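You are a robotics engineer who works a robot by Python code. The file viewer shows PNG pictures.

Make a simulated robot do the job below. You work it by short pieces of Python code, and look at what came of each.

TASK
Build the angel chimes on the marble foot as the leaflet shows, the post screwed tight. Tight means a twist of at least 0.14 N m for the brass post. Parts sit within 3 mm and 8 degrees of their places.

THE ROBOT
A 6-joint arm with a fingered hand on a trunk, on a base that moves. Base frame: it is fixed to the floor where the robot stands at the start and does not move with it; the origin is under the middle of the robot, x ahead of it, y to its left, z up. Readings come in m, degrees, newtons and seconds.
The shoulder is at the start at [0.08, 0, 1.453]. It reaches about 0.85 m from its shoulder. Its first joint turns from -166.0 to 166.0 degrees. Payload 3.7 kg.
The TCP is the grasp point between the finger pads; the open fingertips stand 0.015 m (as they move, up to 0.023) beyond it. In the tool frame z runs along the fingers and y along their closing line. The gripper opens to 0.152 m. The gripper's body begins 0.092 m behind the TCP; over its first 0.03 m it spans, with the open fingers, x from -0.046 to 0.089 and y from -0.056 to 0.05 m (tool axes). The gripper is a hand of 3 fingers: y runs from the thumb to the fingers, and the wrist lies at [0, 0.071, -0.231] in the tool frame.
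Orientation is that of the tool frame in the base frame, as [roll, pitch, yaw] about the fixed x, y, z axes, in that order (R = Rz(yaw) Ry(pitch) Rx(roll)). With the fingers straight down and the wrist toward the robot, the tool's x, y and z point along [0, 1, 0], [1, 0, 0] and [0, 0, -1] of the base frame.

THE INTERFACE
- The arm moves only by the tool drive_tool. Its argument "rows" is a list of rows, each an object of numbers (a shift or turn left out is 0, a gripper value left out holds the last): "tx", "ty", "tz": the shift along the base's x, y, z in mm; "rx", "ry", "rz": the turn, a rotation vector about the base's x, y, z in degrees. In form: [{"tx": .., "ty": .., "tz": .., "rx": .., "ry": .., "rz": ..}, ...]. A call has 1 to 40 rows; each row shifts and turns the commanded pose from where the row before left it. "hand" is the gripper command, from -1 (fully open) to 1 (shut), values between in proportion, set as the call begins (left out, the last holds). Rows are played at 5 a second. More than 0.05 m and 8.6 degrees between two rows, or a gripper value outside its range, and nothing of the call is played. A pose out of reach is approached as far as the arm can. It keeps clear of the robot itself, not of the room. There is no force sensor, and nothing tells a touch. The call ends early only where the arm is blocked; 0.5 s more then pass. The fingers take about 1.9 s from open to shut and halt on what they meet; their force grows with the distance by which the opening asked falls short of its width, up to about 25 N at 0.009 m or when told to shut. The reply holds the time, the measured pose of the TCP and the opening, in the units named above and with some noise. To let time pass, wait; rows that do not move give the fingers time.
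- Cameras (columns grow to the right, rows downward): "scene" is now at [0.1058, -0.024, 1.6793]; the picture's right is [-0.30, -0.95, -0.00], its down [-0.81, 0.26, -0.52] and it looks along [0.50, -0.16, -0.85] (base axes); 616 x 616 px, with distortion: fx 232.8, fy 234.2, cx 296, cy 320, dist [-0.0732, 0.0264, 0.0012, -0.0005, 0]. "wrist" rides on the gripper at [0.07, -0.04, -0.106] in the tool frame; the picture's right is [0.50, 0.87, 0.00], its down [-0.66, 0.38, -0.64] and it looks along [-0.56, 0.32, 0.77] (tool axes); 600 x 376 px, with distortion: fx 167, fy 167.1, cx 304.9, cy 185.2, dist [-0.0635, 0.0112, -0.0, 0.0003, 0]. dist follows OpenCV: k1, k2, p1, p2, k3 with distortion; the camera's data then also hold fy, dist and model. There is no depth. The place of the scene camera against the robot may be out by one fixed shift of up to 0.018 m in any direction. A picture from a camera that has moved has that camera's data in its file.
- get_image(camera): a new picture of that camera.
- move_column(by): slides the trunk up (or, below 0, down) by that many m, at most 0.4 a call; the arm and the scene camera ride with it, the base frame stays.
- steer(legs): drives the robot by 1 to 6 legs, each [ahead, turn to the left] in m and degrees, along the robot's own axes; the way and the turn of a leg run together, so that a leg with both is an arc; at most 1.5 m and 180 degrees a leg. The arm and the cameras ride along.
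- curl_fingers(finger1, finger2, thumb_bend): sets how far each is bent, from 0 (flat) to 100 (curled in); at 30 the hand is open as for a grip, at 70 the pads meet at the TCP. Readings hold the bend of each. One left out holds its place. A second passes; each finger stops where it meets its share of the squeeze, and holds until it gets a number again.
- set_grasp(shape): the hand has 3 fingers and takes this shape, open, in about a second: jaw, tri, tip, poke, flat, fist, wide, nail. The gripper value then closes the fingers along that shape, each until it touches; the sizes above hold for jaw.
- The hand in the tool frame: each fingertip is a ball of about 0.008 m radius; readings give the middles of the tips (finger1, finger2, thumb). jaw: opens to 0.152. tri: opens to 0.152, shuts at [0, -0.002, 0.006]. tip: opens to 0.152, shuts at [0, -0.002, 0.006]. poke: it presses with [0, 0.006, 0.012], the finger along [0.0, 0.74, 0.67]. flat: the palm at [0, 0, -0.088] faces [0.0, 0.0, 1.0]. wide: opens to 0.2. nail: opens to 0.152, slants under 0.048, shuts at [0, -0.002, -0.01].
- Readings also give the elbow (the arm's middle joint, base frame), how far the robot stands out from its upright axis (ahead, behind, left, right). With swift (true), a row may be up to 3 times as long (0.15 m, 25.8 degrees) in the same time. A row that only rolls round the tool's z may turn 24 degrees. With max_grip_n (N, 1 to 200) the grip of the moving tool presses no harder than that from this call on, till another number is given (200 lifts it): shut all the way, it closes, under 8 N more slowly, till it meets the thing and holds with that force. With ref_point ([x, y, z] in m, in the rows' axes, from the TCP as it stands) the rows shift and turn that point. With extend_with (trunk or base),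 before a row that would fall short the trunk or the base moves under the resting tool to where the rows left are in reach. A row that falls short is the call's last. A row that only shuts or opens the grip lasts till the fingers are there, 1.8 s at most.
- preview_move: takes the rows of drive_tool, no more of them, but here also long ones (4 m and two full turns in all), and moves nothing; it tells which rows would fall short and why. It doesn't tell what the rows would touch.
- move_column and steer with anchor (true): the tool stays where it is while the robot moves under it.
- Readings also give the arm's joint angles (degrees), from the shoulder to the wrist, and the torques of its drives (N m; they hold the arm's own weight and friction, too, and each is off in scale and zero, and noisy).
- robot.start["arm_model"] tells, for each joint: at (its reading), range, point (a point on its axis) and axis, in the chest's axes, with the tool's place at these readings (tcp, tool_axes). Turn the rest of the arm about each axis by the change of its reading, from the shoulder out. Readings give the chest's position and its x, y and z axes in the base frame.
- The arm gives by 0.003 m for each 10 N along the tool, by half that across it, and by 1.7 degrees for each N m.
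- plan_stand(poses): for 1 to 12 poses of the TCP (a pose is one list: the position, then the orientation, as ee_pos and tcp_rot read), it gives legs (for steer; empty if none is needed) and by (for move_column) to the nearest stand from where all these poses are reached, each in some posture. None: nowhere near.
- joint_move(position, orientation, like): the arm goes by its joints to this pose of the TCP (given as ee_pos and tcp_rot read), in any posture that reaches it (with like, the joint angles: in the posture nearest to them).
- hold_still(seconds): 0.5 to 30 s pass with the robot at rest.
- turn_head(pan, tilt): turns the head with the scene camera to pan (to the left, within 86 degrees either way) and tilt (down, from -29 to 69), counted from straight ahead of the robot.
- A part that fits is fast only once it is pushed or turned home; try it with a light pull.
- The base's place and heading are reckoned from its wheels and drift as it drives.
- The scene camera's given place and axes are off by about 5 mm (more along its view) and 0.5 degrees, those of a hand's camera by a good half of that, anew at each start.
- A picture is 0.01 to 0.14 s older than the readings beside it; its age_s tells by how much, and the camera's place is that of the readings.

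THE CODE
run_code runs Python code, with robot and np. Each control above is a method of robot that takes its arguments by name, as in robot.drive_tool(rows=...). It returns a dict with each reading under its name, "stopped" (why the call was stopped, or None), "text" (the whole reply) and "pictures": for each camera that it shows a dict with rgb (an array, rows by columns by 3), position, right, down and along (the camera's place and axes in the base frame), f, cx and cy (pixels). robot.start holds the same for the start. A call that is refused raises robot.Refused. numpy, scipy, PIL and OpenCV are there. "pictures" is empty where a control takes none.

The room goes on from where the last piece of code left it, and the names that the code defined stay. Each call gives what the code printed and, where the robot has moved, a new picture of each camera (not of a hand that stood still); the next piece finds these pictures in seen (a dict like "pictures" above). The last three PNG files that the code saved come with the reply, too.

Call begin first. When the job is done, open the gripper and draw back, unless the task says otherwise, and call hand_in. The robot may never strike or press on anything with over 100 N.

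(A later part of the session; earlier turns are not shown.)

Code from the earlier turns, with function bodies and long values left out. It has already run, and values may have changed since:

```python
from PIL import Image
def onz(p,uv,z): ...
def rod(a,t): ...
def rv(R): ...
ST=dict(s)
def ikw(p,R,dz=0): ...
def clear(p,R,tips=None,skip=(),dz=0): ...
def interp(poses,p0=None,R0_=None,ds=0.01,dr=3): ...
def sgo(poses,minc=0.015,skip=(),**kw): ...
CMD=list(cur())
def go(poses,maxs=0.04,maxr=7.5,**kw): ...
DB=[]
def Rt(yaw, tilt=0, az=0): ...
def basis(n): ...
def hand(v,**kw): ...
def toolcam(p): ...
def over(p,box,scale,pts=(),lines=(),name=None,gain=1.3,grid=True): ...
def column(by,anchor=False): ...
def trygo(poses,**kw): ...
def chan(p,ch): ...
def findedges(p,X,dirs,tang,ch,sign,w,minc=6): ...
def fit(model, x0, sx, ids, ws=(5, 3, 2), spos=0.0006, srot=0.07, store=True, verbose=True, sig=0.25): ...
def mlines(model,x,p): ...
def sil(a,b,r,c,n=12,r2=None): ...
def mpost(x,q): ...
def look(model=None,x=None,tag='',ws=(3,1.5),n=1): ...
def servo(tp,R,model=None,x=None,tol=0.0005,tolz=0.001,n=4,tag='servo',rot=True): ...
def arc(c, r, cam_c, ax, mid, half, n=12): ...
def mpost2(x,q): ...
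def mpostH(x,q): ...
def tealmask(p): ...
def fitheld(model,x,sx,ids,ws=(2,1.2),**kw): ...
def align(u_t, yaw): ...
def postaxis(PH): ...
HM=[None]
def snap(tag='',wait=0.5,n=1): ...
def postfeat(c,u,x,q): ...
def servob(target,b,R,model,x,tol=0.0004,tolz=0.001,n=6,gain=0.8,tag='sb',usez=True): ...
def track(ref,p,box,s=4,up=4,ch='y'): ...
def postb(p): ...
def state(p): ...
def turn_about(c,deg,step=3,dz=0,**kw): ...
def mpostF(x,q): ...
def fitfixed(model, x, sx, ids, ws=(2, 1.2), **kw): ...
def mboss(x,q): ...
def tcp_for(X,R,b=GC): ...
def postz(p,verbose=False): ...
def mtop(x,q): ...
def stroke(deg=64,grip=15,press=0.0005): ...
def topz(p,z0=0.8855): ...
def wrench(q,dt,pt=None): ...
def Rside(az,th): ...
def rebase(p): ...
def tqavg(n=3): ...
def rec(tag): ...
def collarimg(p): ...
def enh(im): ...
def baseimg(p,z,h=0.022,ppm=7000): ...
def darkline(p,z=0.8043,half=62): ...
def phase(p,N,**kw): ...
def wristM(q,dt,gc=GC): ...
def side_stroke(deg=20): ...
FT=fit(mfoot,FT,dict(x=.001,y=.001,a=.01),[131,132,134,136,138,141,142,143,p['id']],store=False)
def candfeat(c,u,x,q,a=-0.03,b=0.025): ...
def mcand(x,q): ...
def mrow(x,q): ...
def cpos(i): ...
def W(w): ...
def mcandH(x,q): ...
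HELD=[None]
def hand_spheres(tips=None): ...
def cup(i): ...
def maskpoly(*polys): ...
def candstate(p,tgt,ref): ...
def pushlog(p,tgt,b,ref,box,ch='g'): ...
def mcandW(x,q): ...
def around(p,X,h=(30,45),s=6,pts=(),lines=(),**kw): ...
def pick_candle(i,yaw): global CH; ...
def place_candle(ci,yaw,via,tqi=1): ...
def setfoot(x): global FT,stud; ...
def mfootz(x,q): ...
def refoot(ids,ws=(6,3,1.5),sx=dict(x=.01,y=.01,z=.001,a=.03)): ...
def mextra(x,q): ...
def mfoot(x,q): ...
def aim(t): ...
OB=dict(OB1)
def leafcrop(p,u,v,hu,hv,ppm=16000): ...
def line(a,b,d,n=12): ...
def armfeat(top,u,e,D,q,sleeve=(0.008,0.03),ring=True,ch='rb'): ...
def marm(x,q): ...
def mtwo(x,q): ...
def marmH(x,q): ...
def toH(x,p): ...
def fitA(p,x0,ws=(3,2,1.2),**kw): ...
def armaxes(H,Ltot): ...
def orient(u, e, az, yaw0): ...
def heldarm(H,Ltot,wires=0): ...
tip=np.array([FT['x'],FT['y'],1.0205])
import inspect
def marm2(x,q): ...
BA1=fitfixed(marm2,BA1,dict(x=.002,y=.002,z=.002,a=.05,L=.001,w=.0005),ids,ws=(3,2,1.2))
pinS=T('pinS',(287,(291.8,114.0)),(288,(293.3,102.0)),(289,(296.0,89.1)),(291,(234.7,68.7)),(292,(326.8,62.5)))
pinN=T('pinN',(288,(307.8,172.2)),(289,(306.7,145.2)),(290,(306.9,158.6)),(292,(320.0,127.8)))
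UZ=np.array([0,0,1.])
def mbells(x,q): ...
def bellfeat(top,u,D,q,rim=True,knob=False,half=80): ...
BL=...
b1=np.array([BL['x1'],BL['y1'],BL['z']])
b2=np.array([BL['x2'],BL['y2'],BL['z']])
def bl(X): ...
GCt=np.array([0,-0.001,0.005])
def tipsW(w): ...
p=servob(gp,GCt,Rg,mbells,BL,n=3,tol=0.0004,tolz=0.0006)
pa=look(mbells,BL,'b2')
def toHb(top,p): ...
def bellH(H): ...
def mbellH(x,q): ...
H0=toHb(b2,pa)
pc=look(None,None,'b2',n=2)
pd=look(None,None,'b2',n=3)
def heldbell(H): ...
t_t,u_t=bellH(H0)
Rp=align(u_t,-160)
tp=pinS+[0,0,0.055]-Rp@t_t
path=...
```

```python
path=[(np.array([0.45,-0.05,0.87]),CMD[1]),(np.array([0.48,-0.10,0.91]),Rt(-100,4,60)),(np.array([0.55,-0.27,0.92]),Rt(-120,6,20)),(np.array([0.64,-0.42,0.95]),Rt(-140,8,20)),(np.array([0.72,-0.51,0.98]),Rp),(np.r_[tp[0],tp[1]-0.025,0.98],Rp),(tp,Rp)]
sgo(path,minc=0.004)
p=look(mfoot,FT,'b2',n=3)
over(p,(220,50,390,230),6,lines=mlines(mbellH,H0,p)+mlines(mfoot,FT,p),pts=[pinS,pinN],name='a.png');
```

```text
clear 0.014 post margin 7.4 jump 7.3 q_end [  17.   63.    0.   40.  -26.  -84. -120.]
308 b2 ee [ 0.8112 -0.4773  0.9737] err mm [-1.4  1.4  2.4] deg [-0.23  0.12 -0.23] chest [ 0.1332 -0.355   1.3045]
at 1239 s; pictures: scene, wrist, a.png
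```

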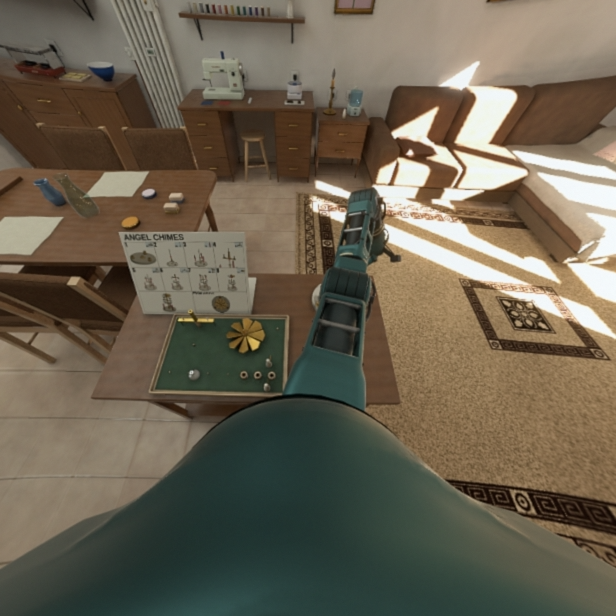

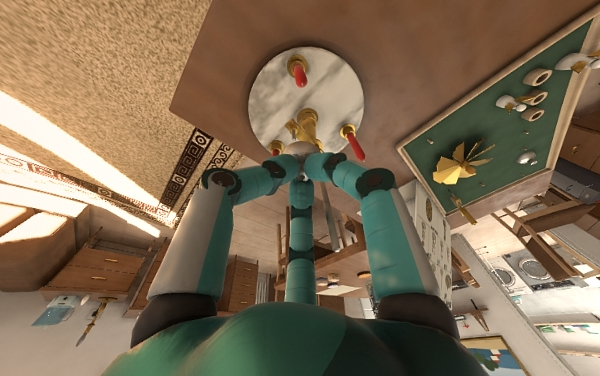

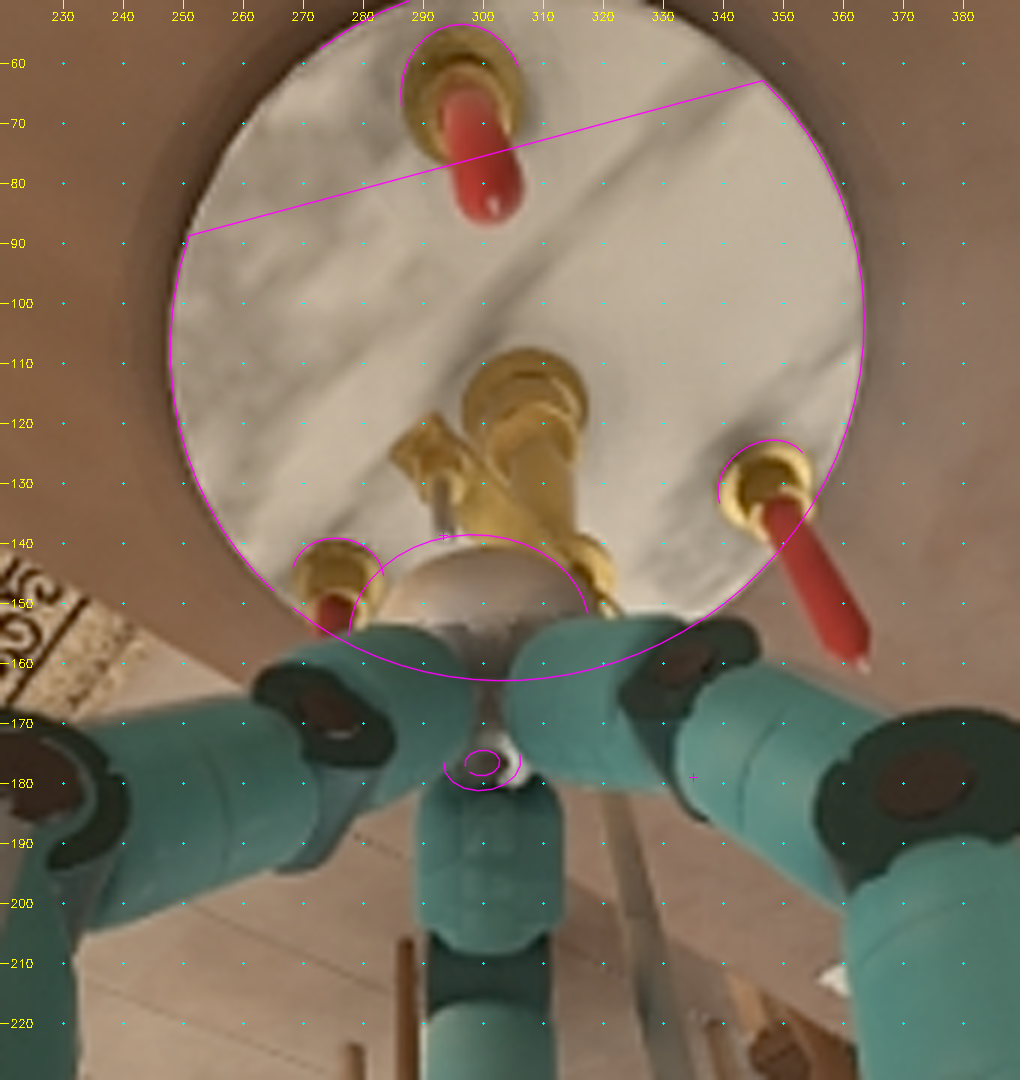

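```python
p308=p
qs=[p]
for off in ([-0.04,-0.02,0.0],[-0.01,-0.035,0.0],[-0.02,-0.10,0.0]):
    if trygo([(tp+np.array(off),Rp)],minc=0.008): qs.append(look(mfoot,FT,'b2',n=4))
Image.fromarray(np.vstack([np.hstack([over(q,(275,132,328,188),8,grid=False,gain=1.2) for q in qs[k:k+2]]) for k in (0,2)])).save('a.png')
```

```text
clear 0.007 post margin 21.5 jump 5.1 q_end [  20.   53.    0.   61.  -25.  -94. -127.]
path not safe
clear 0.017 post margin 30.0 jump 1.1 q_end [  21.   62.    0.   42.  -25.  -84. -124.]
309 b2 ee [ 0.8031 -0.5097  0.9713] err mm [ 0.5  4.  -0. ] deg [-0.23  0.12 -0.23] chest [ 0.1333 -0.355   1.3045]
clear 0.033 bb0 margin 31.6 jump 1.8 q_end [  27.   65.    0.   34.  -23.  -77. -128.]
310 b2 ee [ 0.7928 -0.5748  0.9702] err mm [ 0.2  3.9 -1.1] deg [-0.13 -0.48 -0.24] chest [ 0.1324 -0.3554  1.3049]
Traceback (most recent call last):
  File "code132", line 5, in <module>
    Image.fromarray(np.vstack([np.hstack([over(q,(275,132,328,188),8,grid=False,gain=1.2) for q in qs[k:k+2]]) for k in (0,2)])).save('a.png')
                    ~~~~~~~~~^^^^^^^^^^^^^^^^^^^^^^^^^^^^^^^^^^^^^^^^^^^^^^^^^^^^^^^^^^^^^^^^^^^^^^^^^^^^^^^^^^^^^^^^^^^^^^^^^^
ValueError: all the input array dimensions except for the concatenation axis must match exactly, but along dimension 1, the array at index 0 has size 848 and the array at index 1 has size 424
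at 1242 s; pictures: scene, wrist
```

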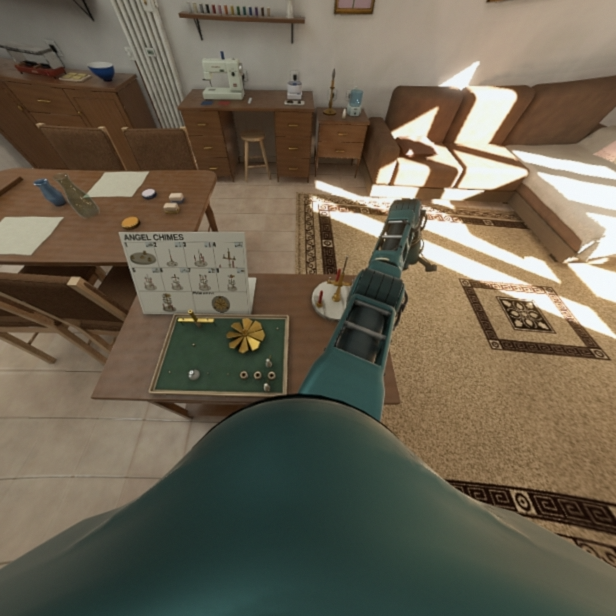

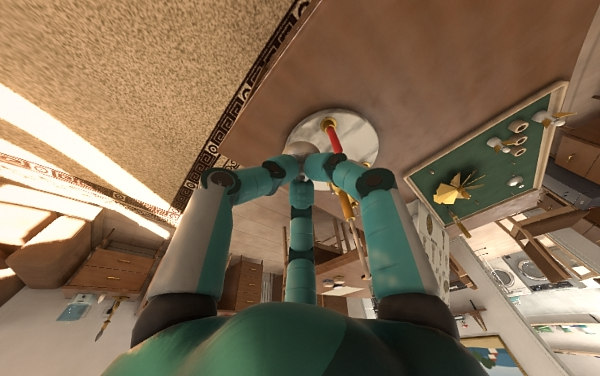

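```python
def mbellH(x,q):
    t,u=bellH(x);top=q['t']+q['R']@t;u=q['R']@u
    F=[arc(top-u*x['H'],x['R'],q['c'],u,0,62,24)+('y',0)]
    return F
Image.fromarray(np.hstack([over(q,(275,132,328,188),8,grid=True,gain=1.2) for q in qs])).save('a.png')
Image.fromarray(np.hstack([over(DB[i],(288,166,314,188),14,grid=True,gain=1.8) for i in (304,306,307,310)])).save('b.png')
```

```text
at 1242 s; pictures: a.png, b.png
```

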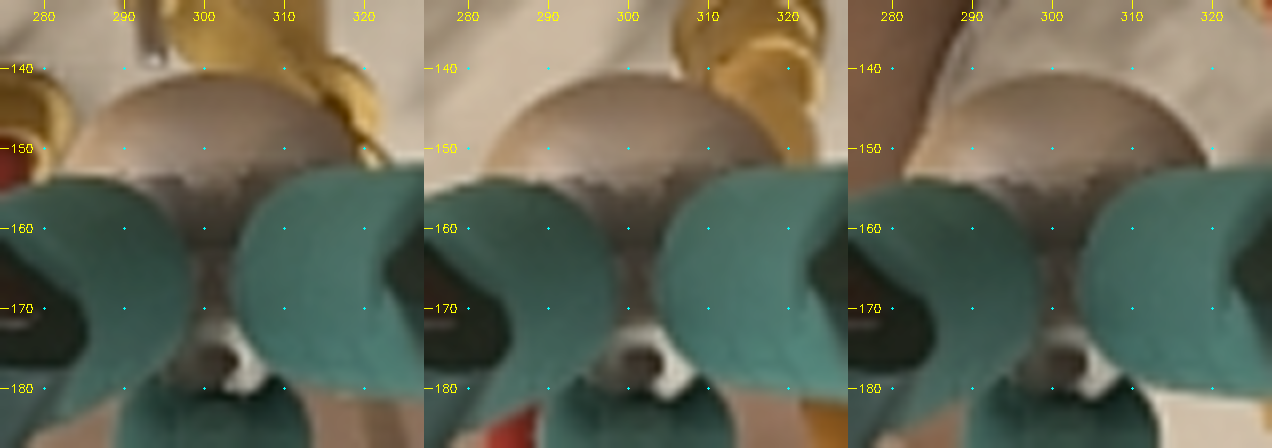

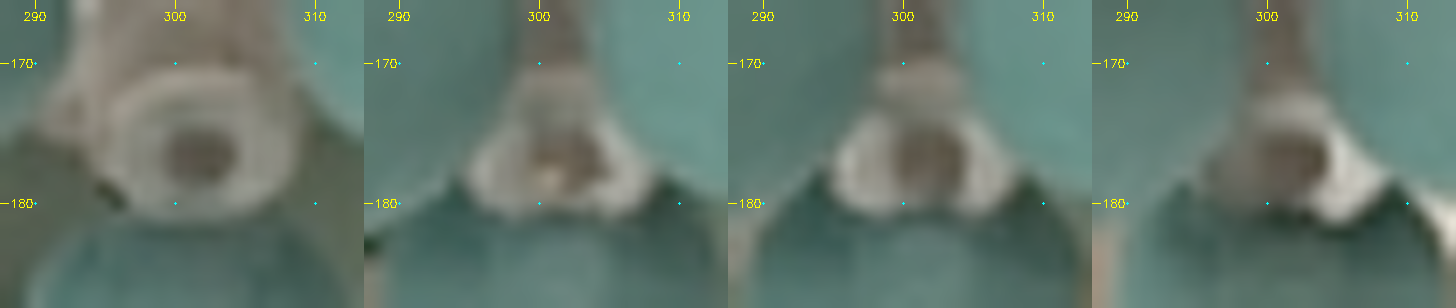

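```python
tc=toolcam() if len(inspect.signature(toolcam).parameters)==0 else toolcam(DB[310])
tk=onz(tc,(301.8,176.9),0.0021);print(tk)
H1=dict(H0,x=tk[0],y=tk[1],z=tk[2],R=0.0172)
for i in (308,309,310):
    m=DB[i].pop('mask',None)
    x=fit(mbellH,H1,dict(ax=.1,ay=.1,R=.001),[i],ws=(3,2,1.2),store=False);DB[i]['mask']=m
ms=[DB[i].pop('mask') for i in (308,309,310)]
H1=fit(mbellH,H1,dict(ax=.1,ay=.1,R=.001),[308,309,310],ws=(3,2,1.2),store=False)
for i,m in zip((308,309,310),ms): DB[i]['mask']=m
print(bellH(H0),bellH(H1))
Image.fromarray(np.hstack([over(q,(275,132,328,188),8,grid=False,gain=1.2,lines=mlines(mbellH,H1,q)) for q in qs])).save('a.png')
```

```text
[0.0002 0.0011 0.0021]
edges 21 med px 0.117 ax=-0.0157(25.80) ay=0.0391(21.41) R=0.0178(0.55)
edges 24 med px 0.072 ax=0.0040(18.29) ay=0.0478(11.68) R=0.0179(0.33)
edges 22 med px 0.039 ax=0.0138(17.30) ay=0.0425(11.21) R=0.0180(0.32)
edges 69 med px 0.067 ax=0.0072(11.98) ay=0.0444(7.69) R=0.0180(0.22)
(array([-0.0004, -0.0003,  0.0021]), array([-0.0489,  0.1252, -0.9909])) (array([0.0002, 0.0011, 0.0021]), array([ 0.0072,  0.0443, -0.999 ]))
at 1242 s; pictures: a.png
```

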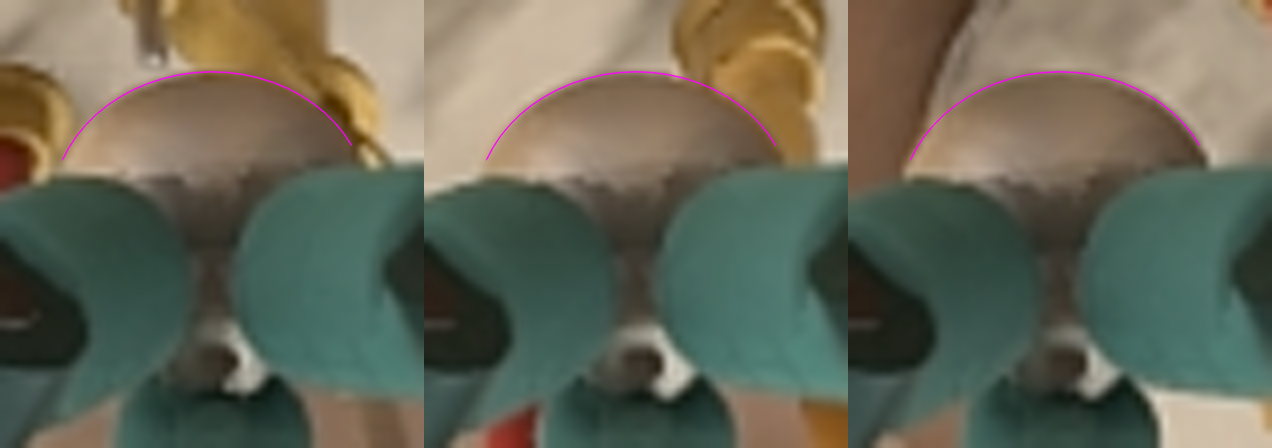

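```python
t_t,u_t=bellH(H1);HELD[0]=heldbell(H1)
for yaw in (-150,-160,-170):
  for ex in (0,2,4):
    R=rod(np.array([1.,0,0]),np.radians(ex))@align(u_t,yaw);out=[]
    for ztop in (0.935,0.93,0.925,0.92,0.915):
        hb=np.r_[pinS[:2],ztop-0.018];tp=hb-R@(t_t-u_t*0.018)
        d,k,q,m=clear(tp,R,None,skip=('bb0','bb1','bb2','bb3'));out.append((round(d*1e3,1),k,round(m)))
    print(yaw,ex,(R@[0,0,1]).round(3),[(float(a),b,c) for a,b,c in out])
```

```text
-150 0 [-0.028  0.035 -0.999] [(8.4, 'post', 35), (5.8, 'post', 34), (1.3, 'post', 33), (-2.6, 'post', 31), (-5.4, 'post', 30)]
-150 2 [-0.028  0.07  -0.997] [(9.3, 'post', 34), (8.5, 'post', 33), (4.5, 'post', 32), (1.1, 'post', 30), (-1.3, 'post', 29)]
-150 4 [-0.028  0.104 -0.994] [(10.3, 'post', 33), (10.3, 'post', 32), (8.0, 'post', 31), (5.0, 'post', 29), (3.0, 'post', 28)]
-160 0 [-0.022  0.039 -0.999] [(12.0, 'post', 25), (7.7, 'post', 23), (3.7, 'post', 20), (0.4, 'post', 16), (-1.7, 'post', -99)]
-160 2 [-0.022  0.074 -0.997] [(14.3, 'barm', 23), (10.5, 'post', 21), (6.9, 'post', 18), (3.9, 'post', -99), (2.0, 'post', -99)]
-160 4 [-0.022  0.109 -0.994] [(14.2, 'barm', 21), (13.6, 'post', 18), (10.3, 'post', -99), (7.7, 'post', -99), (6.0, 'post', -99)]
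-170 0 [-0.015  0.042 -0.999] [(11.1, 'post', -99), (6.5, 'post', -99), (2.2, 'post', -99), (-1.7, 'post', -99), (-4.4, 'post', -99)]
-170 2 [-0.015  0.077 -0.997] [(13.7, 'post', -99), (9.5, 'post', -99), (5.6, 'post', -99), (2.3, 'post', -99), (0.0, 'post', -99)]
-170 4 [-0.015  0.112 -0.994] [(14.4, 'barm', -99), (12.7, 'post', -99), (9.3, 'post', -99), (6.4, 'post', -99), (4.5, 'post', -99)]
at 1242 s; pictures: none, as the robot has not moved
```

```python
sgo([(np.array([0.78,-0.55,0.985]),Rp)])
column(-0.03,anchor=True)
Rp=align(u_t,-160);hb_t=t_t-u_t*0.019
tp=pinS+[0,0,0.03]-Rp@hb_t
sgo([(np.r_[tp[0],tp[1]-0.02,tp[2]+0.01],Rp),(tp,Rp)],minc=0.004)
def mfootb(x,q):
    return mfoot(x,q)
p=servob(pinS+[0,0,0.03],hb_t,Rp,mfoot,FT,n=2,tol=0.0007,tolz=0.002)
m=p.pop('mask');H2=fit(mbellH,H1,dict(ax=.1,ay=.1),[p['id']],ws=(2,1.2),store=False);p['mask']=m
over(p,(260,100,350,190),10,lines=mlines(mbellH,H1,p)+mlines(marm2,BA1,p),pts=[pinS,pinS-[0,0,0.018]],name='a.png');
```

```text
clear 0.067 bb0 margin 27.1 jump 4.7 q_end [  25.   59.    0.   51.  -23.  -88. -130.]
t 1244.2 pos [0.7822, -0.547, 0.9841] rot [173.0, 2.7, -160.5] w 0.011 bend [69.0, 69.0, 67.0] q [24.3, 61.3, 0.0, 52.7, -23.6, -91.5, -130.7] chest [0.1322, -0.3568, 1.2751]
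clear 0.014 post margin 24.2 jump 3.8 q_end [  15.   66.    0.   38.  -32.  -86. -120.]
311 sb ee [ 0.8144 -0.4811  0.9629] err mm [ 0.7 -1.5 -2.4] deg [-0.04 -0.02  0.09] chest [ 0.1322 -0.3567  1.2751]
   off mm [-0.22  1.83  0.91] deg [ 0.01  0.01 -0.09]
312 sb ee [ 0.8132 -0.4794  0.9643] err mm [-0.3 -1.2 -1.7] deg [-0.07  0.07  0.09] chest [ 0.1323 -0.3568  1.2751]
   off mm [-0.    0.21  0.06] deg [ 0.04 -0.06 -0.09]
edges 21 med px 0.263 ax=-0.0029(6.00) ay=0.0153(5.83)
at 1247 s; pictures: scene, wrist, a.png
```

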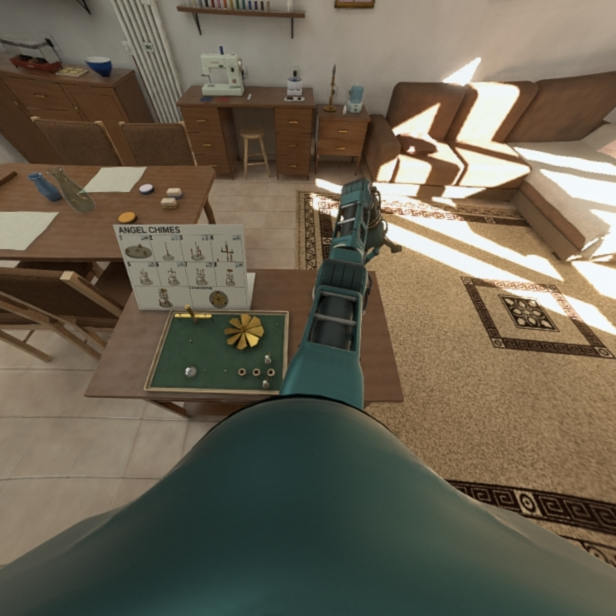

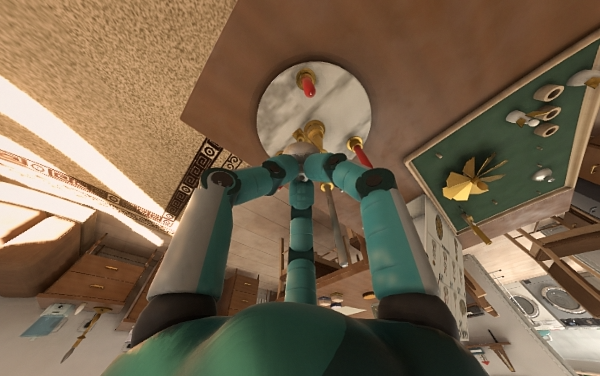

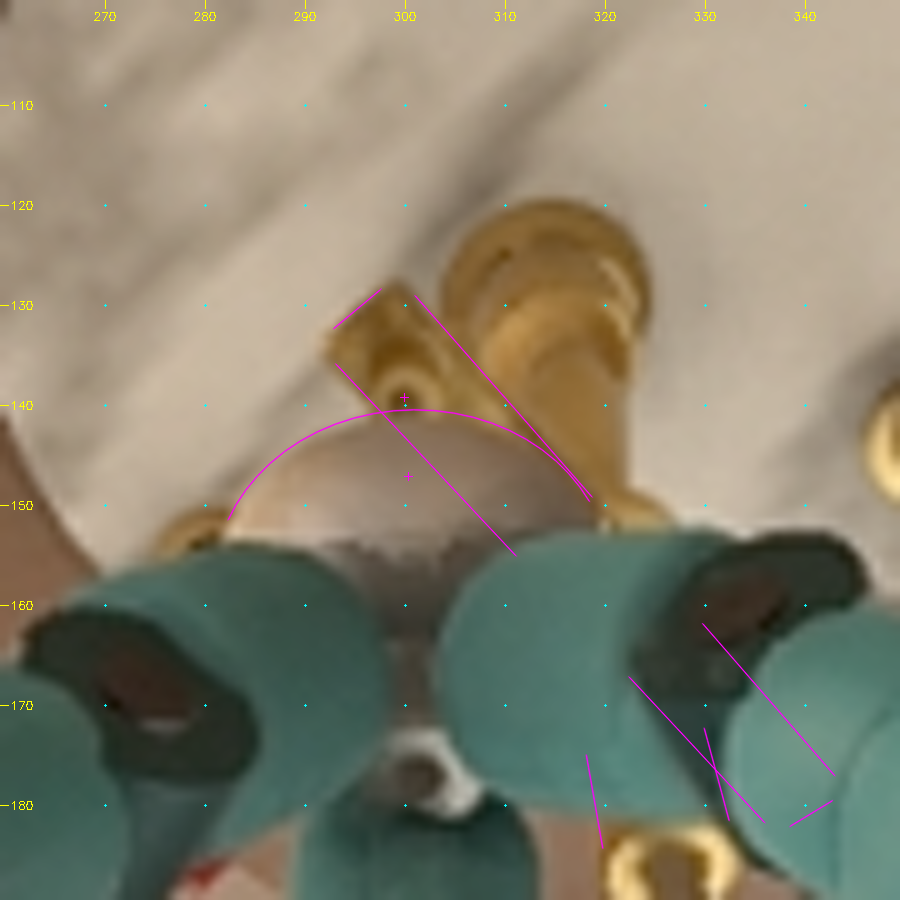

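```python
H2=dict(H1,ax=0.0,ay=0.022);t_t,u_t=bellH(H2);HELD[0]=heldbell(H2)
Rn=rod(np.array([1.,0,0]),np.radians(1.5))@align(u_t,-160);hb_t=t_t-u_t*0.019
dR=Rn@p['Rt'].T;Rp=Rn
tp=pinS+[0,0,0.006]-Rp@hb_t
sgo([(CMD[0]+tp-p['t'],dR@CMD[1])],minc=0.002,skip=('bb0','bb1'),maxs=0.008)
p=servob(pinS+[0,0,0.005],hb_t,Rp,mfoot,FT,n=4,tol=0.0003,tolz=0.0015)
ref=p;t0=p['tq'].copy();box=(296,171,309,183)
for k in range(6):
    go([(CMD[0]+[0,0,-0.0018],CMD[1])])
    p=look(mfoot,FT,'ins');d=pushlog(p,pinS,hb_t,ref,box,ch='y')
    if p['tq'][1]<t0[1]-2.5 or np.abs(d).max()>1.0: break
print(clear(p['t'],p['Rt'],None,skip=('bb0','bb1','bb2','bb3'))[:2])
Image.fromarray(np.hstack([over(q,(270,125,340,195),8,grid=False,lines=mlines(mbellH,H2,q)) for q in (ref,p)])).save('a.png')
```

```text
clear 0.013 barm margin 29.4 jump 0.9 q_end [  15.   63.    0.   39.  -31.  -84. -119.]
313 sb ee [ 0.8129 -0.4798  0.942 ] err mm [-0.6 -1.3 -0.1] deg [-0.11  0.04  0.2 ] chest [ 0.1324 -0.3568  1.2751]
   off mm [ 0.11 -1.14 -0.95] deg [ 0.05  0.05 -0.11]
314 sb ee [ 0.8146 -0.4808  0.9408] err mm [ 1.  -1.4 -0.5] deg [-0.11  0.04  0.2 ] chest [ 0.1323 -0.3568  1.2751]
   off mm [ 0.17 -0.76 -0.58] deg [ 0.02  0.01 -0.1 ]
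315 sb ee [ 0.8145 -0.4811  0.9405] err mm [ 0.8 -1.1 -0.3] deg [-0.08 -0.05  0.2 ] chest [ 0.1323 -0.3568  1.2751]
   off mm [ 0.5  -0.28 -0.34] deg [-0.02  0.08 -0.11]
316 sb ee [ 0.8135 -0.4802  0.9399] err mm [-0.6  0.  -0.7] deg [-0.08 -0.05  0.2 ] chest [ 0.1323 -0.3568  1.2751]
   off mm [-0.25 -0.14 -0.12] deg [ 0.02  0.08 -0.12]
317 ins ee [ 0.8136 -0.4802  0.939 ] err mm [-0.5  0.   0.2] deg [-0.11  0.04  0.2 ] chest [ 0.1323 -0.3568  1.2751]
   depth [0.   0.13 3.33] slip px [-0.12 -0.36] 0.96 lag -0.2 tq [ 0.45 27.61  5.71 -0.58  0.31]
318 ins ee [ 0.8139 -0.4811  0.9368] err mm [-0.2 -0.9 -0.2] deg [-0.08 -0.05  0.2 ] chest [ 0.1323 -0.3567  1.2751]
   depth [ 0.29 -0.36  1.15] slip px [-0.08 -0.11] 0.93 lag -0.5 tq [ 0.44 27.67  5.85 -0.66  0.3 ]
319 ins ee [ 0.8136 -0.4817  0.9355] err mm [-0.5 -1.5  0.3] deg [-0.08 -0.05  0.2 ] chest [ 0.1323 -0.3568  1.2751]
   depth [-0.19 -0.77  0.07] slip px [-0.1  -0.01] 0.93 lag 0.2 tq [ 0.54 27.68  5.76 -0.62  0.29]
320 ins ee [ 0.8151 -0.4818  0.9332] err mm [ 1.  -1.6 -0.2] deg [-0.11  0.04  0.2 ] chest [ 0.1323 -0.3568  1.2751]
   depth [ 0.29 -1.01 -2.14] slip px [ 0.19 -0.  ] 0.94 lag -0.2 tq [ 0.5  27.57  6.03 -0.61  0.31]
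321 ins ee [ 0.8148 -0.4811  0.9309] err mm [ 0.7 -0.9 -0.7] deg [-0.08 -0.05  0.2 ] chest [ 0.1323 -0.3567  1.2751]
   depth [ 0.9  -0.79 -3.45] slip px [ 0.07 -0.27] 0.92 lag 0.3 tq [ 0.72 27.47  5.63 -0.75  0.34]
322 ins ee [ 0.8151 -0.4808  0.9295] err mm [ 1.  -0.6 -0.3] deg [-0.08 -0.05  0.2 ] chest [ 0.1323 -0.3567  1.2751]
   depth [ 0.91 -1.04 -5.73] slip px [0.32 0.18] 0.98 lag -0.2 tq [ 0.74 27.34  5.69 -0.7   0.28]
(np.float64(0.006711974104403927), 'post')
at 1260 s; pictures: scene, wrist, a.png
```

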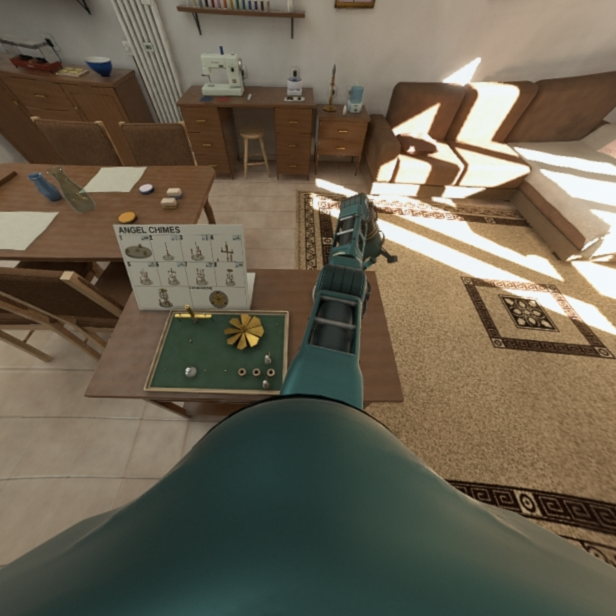

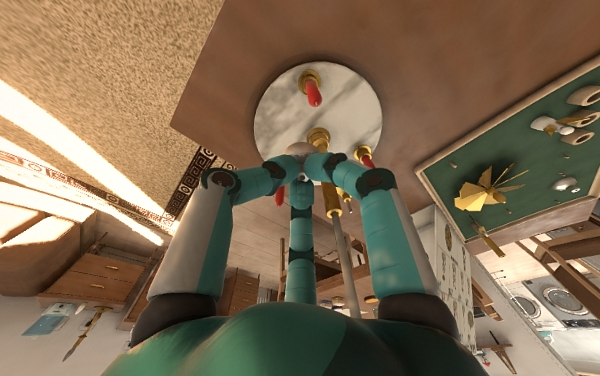

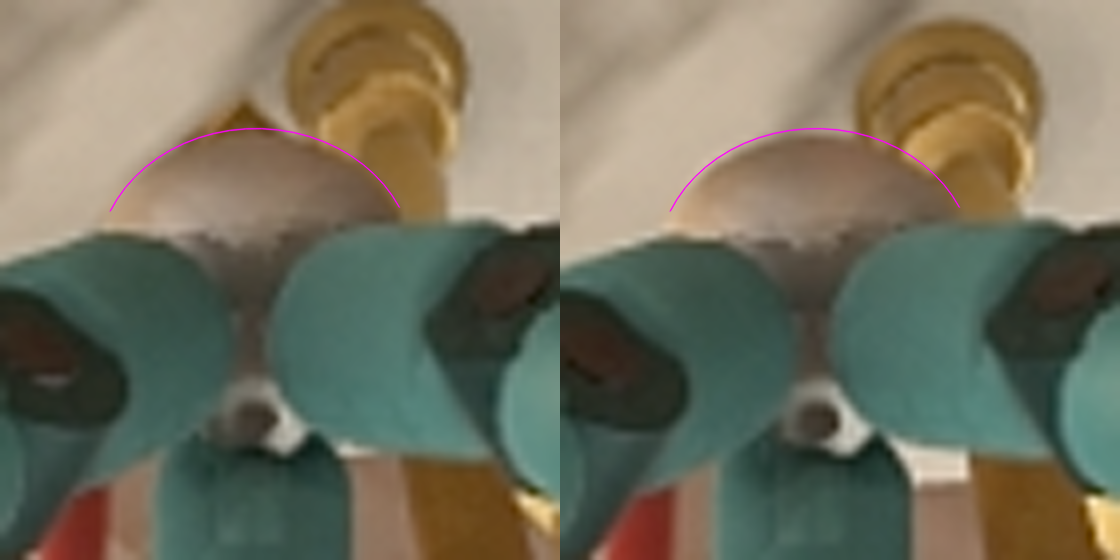

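```python
for k in range(3):
    w=p['t']+p['Rt']@hb_t;ex=(pinS-w);ex[2]=0;ex=np.clip(ex*0.5,-0.0005,0.0005)
    go([(CMD[0]+ex+[0,0,-0.0017],CMD[1])])
    p=look(mfoot,FT,'ins');d=pushlog(p,pinS,hb_t,ref,box,ch='y');cl=clear(p['t'],p['Rt'],None,skip=('bb0','bb1','bb2','bb3'))[0];print('   clear',cl)
    if p['tq'][1]<t0[1]-2.0 or np.abs(d).max()>1.0 or cl<0.003: break
Image.fromarray(np.hstack([over(q,(270,125,340,195),8,grid=False,lines=mlines(mbellH,H2,q)) for q in (ref,p)])).save('a.png')
over(p,(300,160,420,350),5,pts=[tip,pinN],name='b.png');
```

```text
323 ins ee [ 0.8142 -0.481   0.9275] err mm [ 0.6 -1.3 -0.6] deg [-0.11  0.04  0.2 ] chest [ 0.1323 -0.3568  1.2751]
   depth [-0.14 -0.41 -7.23] slip px [-0.08 -0.09] 0.97 lag -0.0 tq [ 0.56 27.19  5.89 -0.59  0.26]
   clear 0.004832707111491039
324 ins ee [ 0.8141 -0.4802  0.9246] err mm [ 0.4 -0.7 -1.8] deg [ 0.02 -0.02  0.2 ] chest [ 0.1323 -0.3568  1.2751]
   depth [ 0.05 -0.44 -9.64] slip px [ 0.16 -0.22] 0.95 lag -0.7 tq [ 0.32 27.38  5.71 -0.56  0.28]
   clear 0.0032942361674536454
325 ins ee [ 0.8137 -0.4802  0.9238] err mm [ 0.  -0.9 -0.9] deg [ 0.02 -0.02  0.2 ] chest [ 0.1321 -0.3568  1.2751]
   depth [  0.68  -0.03 -10.27] slip px [-0.18 -0.15] 0.98 lag 0.3 tq [ 0.42 26.96  5.84 -0.51  0.29]
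   clear 0.0029044809007126565
at 1263 s; pictures: scene, wrist, a.png, b.png
```

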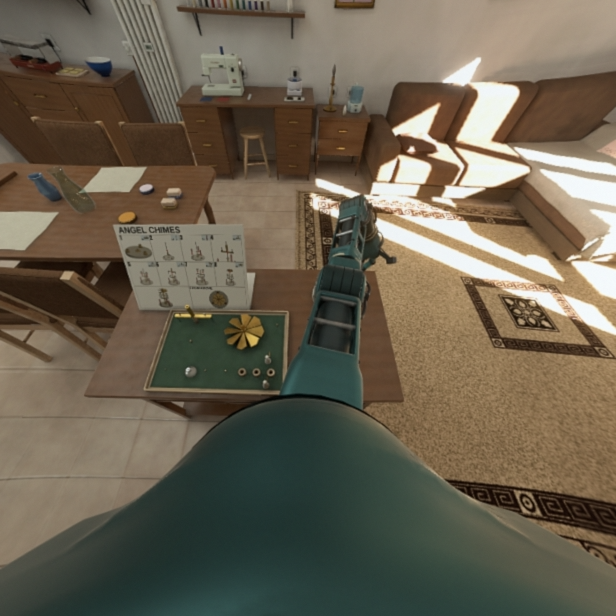

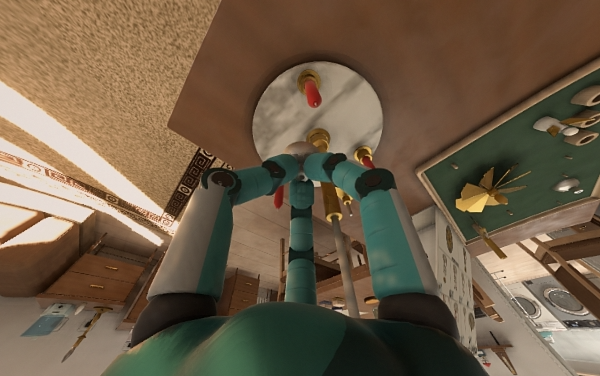

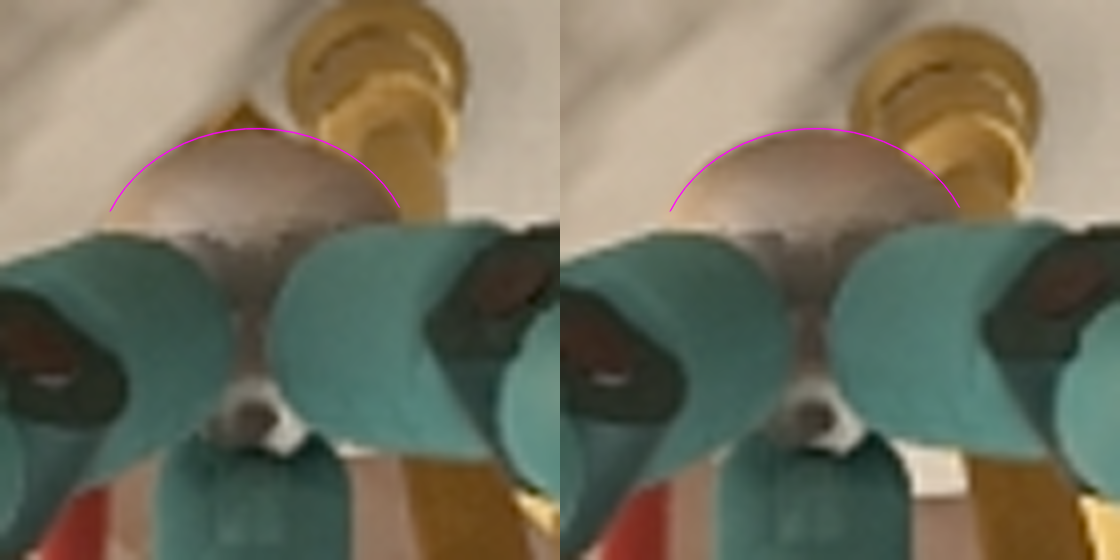

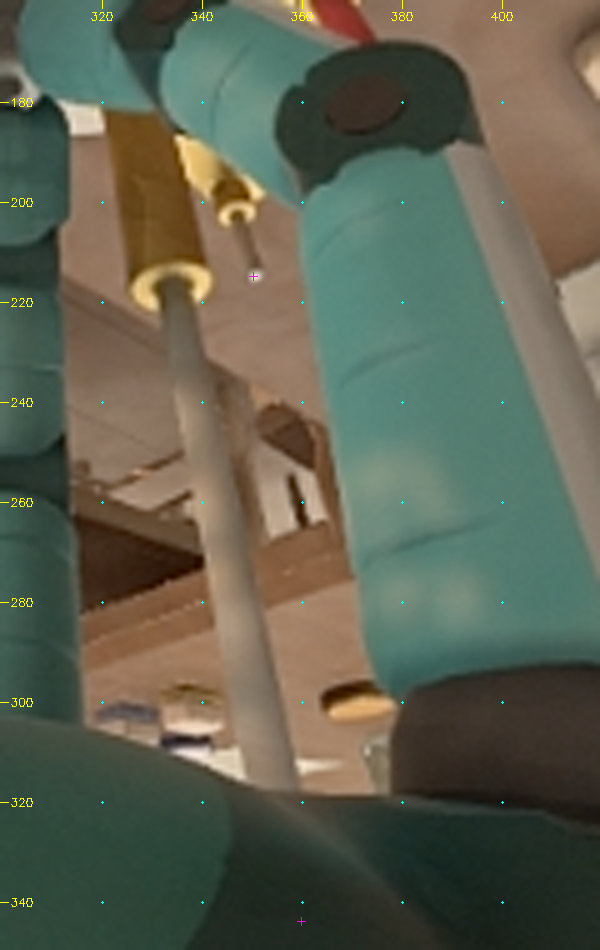

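```python
hand(W(0.0135));pa=look(mfoot,FT,'rel')
hand(W(0.019));pb=look(mfoot,FT,'rel')
HELD[0]=None
go([(CMD[0]+[0,-0.002,0.02],CMD[1])],maxs=0.007)
HM[0]=None
sgo([(CMD[0]+[0,-0.012,0.02],CMD[1])],minc=0.004);pc=look(mfoot,FT,'rel',n=2)
Image.fromarray(np.hstack([over(q,(270,115,335,195),7,grid=False,pts=[pinS]) for q in (pa,pb,pc)])).save('a.png')
```

```text
326 rel ee [ 0.8137 -0.4802  0.9237] err mm [ 0.  -0.9 -1. ] deg [ 0.02 -0.02  0.2 ] chest [ 0.1321 -0.3568  1.2751]
327 rel ee [ 0.8138 -0.4802  0.9236] err mm [ 0.1 -0.9 -1.1] deg [ 0.02 -0.02  0.2 ] chest [ 0.1323 -0.3568  1.2751]
clear 0.018 post margin 29.6 jump 0.7 q_end [  16.   65.    0.   40.  -31.  -85. -121.]
328 rel ee [ 0.8148 -0.4942  0.9633] err mm [ 1.1 -0.9 -1.4] deg [ 0.02 -0.02  0.2 ] chest [ 0.1322 -0.3569  1.2751]
at 1268 s; pictures: scene, wrist, a.png
```

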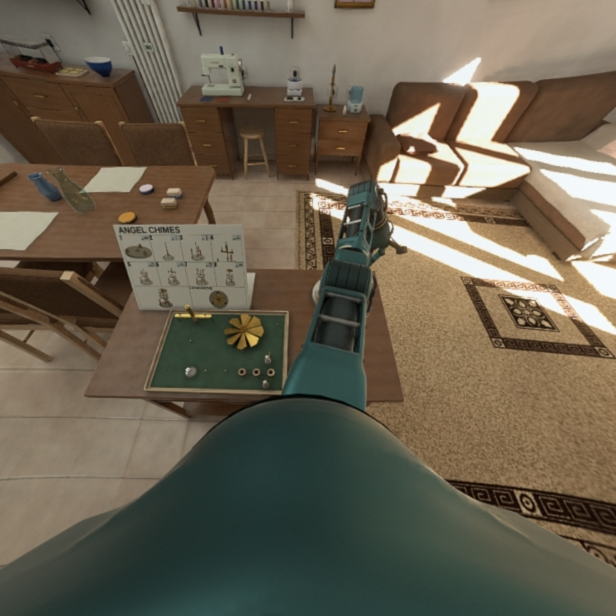

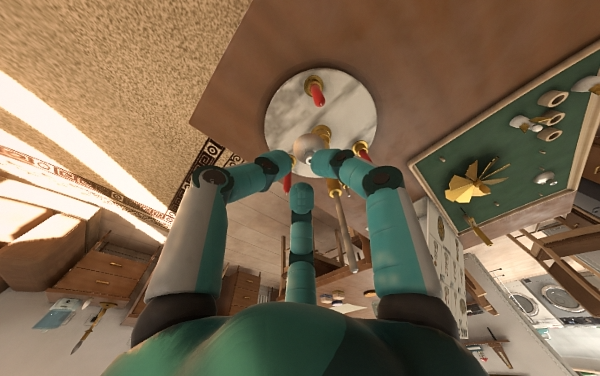

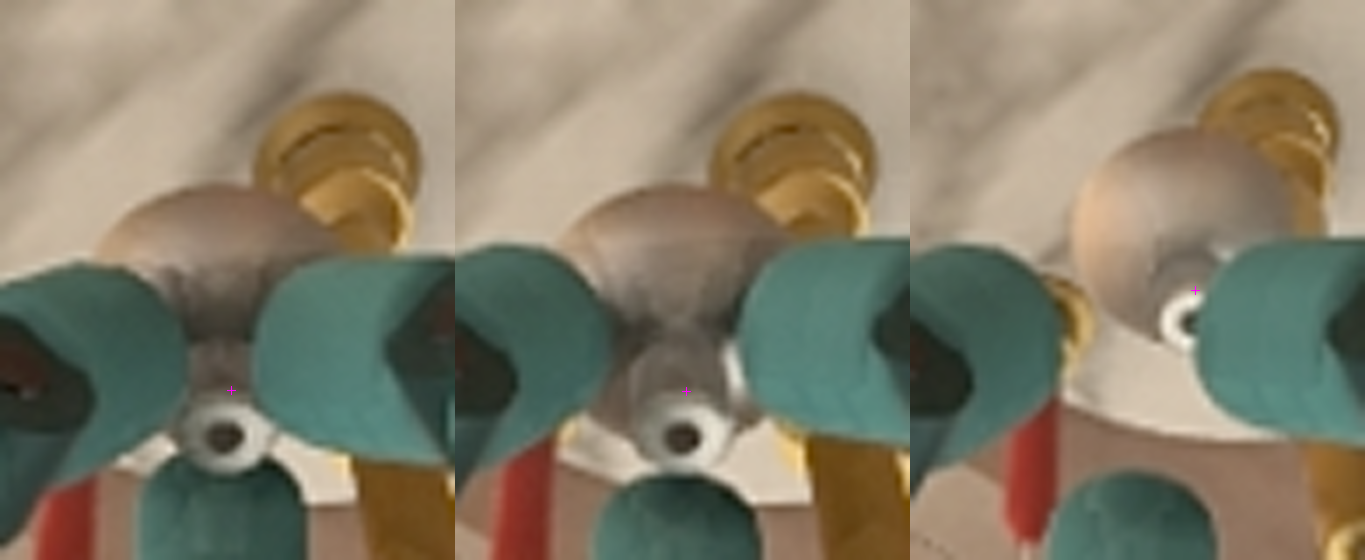

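```python
hand(W(0.05))
OB['bb0']=(pinS[0],pinS[1],0.018,0.924)
vs=[328]
for tpp,R in ((np.array([0.775,-0.53,0.985]),Rt(-160,8,40)),(np.array([0.745,-0.50,0.96]),Rt(-175,20,10))):
    if trygo([(tpp,R)],minc=0.008): vs.append(look(mfoot,FT,'chk',n=2)['id'])
kS=pinS.copy();kS[2]=0.923
Image.fromarray(np.hstack([around(DB[i],kS-[0,0,0.012],h=(30,35),s=7,lines=bl(kS)) for i in vs])).save('a.png')
```

```text
clear 0.022 post margin 20.1 jump 7.4 q_end [  22.   53.    0.   70.  -25.  -95. -131.]
329 chk ee [ 0.7741 -0.5317  0.984 ] err mm [-0.9 -1.7 -1. ] deg [0.04 0.03 0.09] chest [ 0.1323 -0.3568  1.2751]
clear 0.037 post margin 14.9 jump 4.3 q_end [  19.   38.    0.   93.  -31. -100. -114.]
330 chk ee [ 0.7456 -0.5008  0.96  ] err mm [ 0.6 -0.8  0. ] deg [-0.28 -0.2   0.21] chest [ 0.1322 -0.3568  1.2751]
at 1273 s; pictures: scene, wrist, a.png
```

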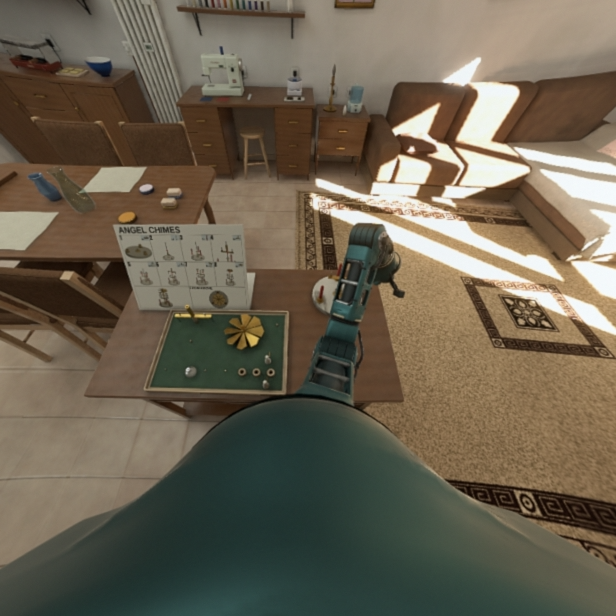

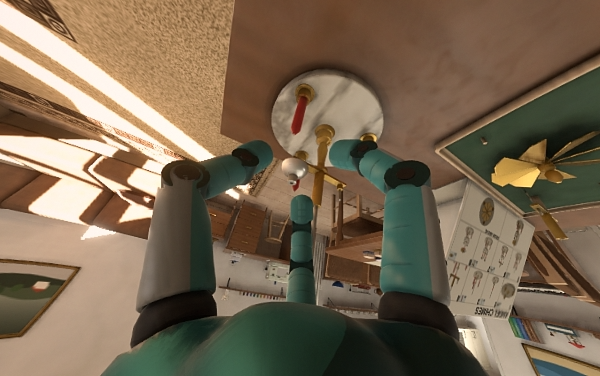

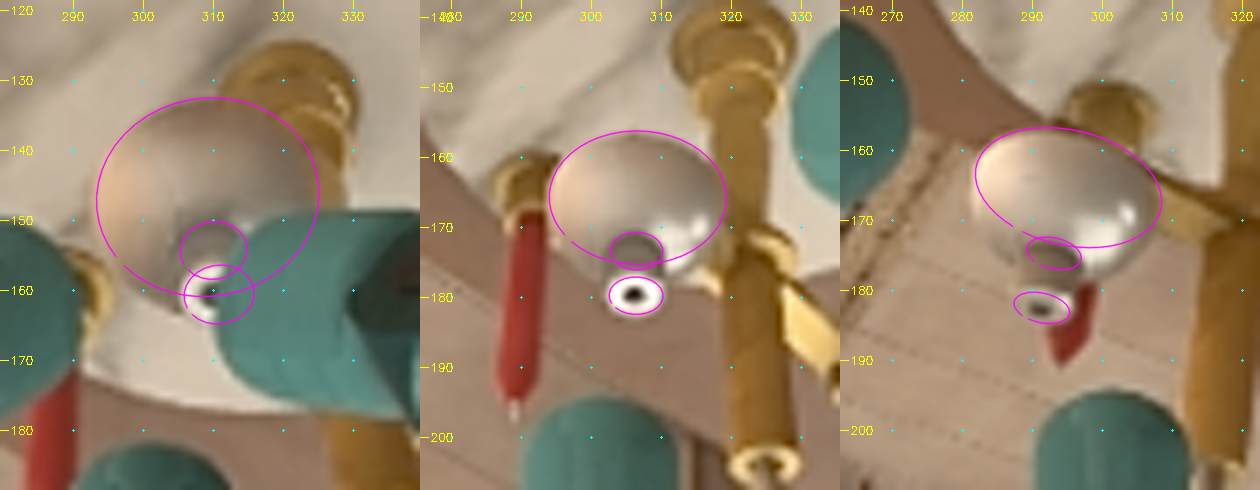

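```python
sgo([(np.array([0.70,-0.47,0.95]),Rt(-150,14,10)),(np.array([0.62,-0.38,0.92]),Rt(-135,10,10))])
column(0.04)
hand(W(0.025))
Rg=Rt(-100,3,-60);gp=b1-[0,0,0.0028];BL['which']='1'
sgo([(np.array([0.55,-0.25,0.92]),Rt(-118,8,20)),(np.array([0.47,-0.08,0.89]),Rt(-100,4,30)),(gp-Rg@GCt+[0,0,0.045],Rg),(gp-Rg@GCt+[0,0,0.03],Rg)],minc=0.008)
p=look(mbells,BL,'b1')
print(p['t']-CMD[0],np.degrees(rv(p['Rt']@Rg.T)))
go([(CMD[0]+[0,0,-0.016],CMD[1])],maxs=0.008)
p=servob(gp+[0,0,0.014],GCt,Rg,mbells,BL,n=2,tol=0.0005)
over(p,(260,120,350,200),9,lines=bl(b1),name='a.png');
```

```text
clear 0.039 bb0 margin 13.7 jump 2.7 q_end [   5.   16.    0.  125.  -27. -101. -144.]
t 1276.9 pos [0.6209, -0.3816, 0.9612] rot [-174.2, 8.2, -134.6] w 0.0486 bend [57.0, 57.0, 57.0] q [5.7, 16.6, 0.0, 125.5, -26.5, -101.8, -144.9] chest [0.1323, -0.3562, 1.3133]
clear 0.017 b1 margin 12.0 jump 2.8 q_end [ -60.   23.    0.   89.  -41. -100. -115.]
331 b1 ee [0.4448 0.0172 0.844 ] err mm [-2.7  0.8 -0.4] deg [0.02 0.13 0.23] chest [ 0.1323 -0.3567  1.3133]
[-0.0027  0.0011 -0.    ] [0.0242 0.1281 0.2339]
332 sb ee [0.4466 0.0179 0.8296] err mm [-0.9  1.5  1.2] deg [0.02 0.13 0.23] chest [ 0.1323 -0.3565  1.3133]
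   off mm [ 1.53 -1.56 -2.  ] deg [-0.02 -0.13 -0.23]
333 sb ee [0.4466 0.0163 0.8272] err mm [-2.1  1.2  0.4] deg [0.02 0.13 0.23] chest [ 0.1323 -0.3565  1.3133]
   off mm [ 0.38 -0.55  0.61] deg [-0.02 -0.13 -0.23]
334 sb ee [0.4485 0.0157 0.8278] err mm [-0.5  1.   0.5] deg [0.02 0.13 0.23] chest [ 0.1323 -0.3565  1.3133]
   off mm [-0.94  0.9  -0.37] deg [-0.02 -0.13 -0.23]
at 1287 s; pictures: scene, wrist, a.png
```

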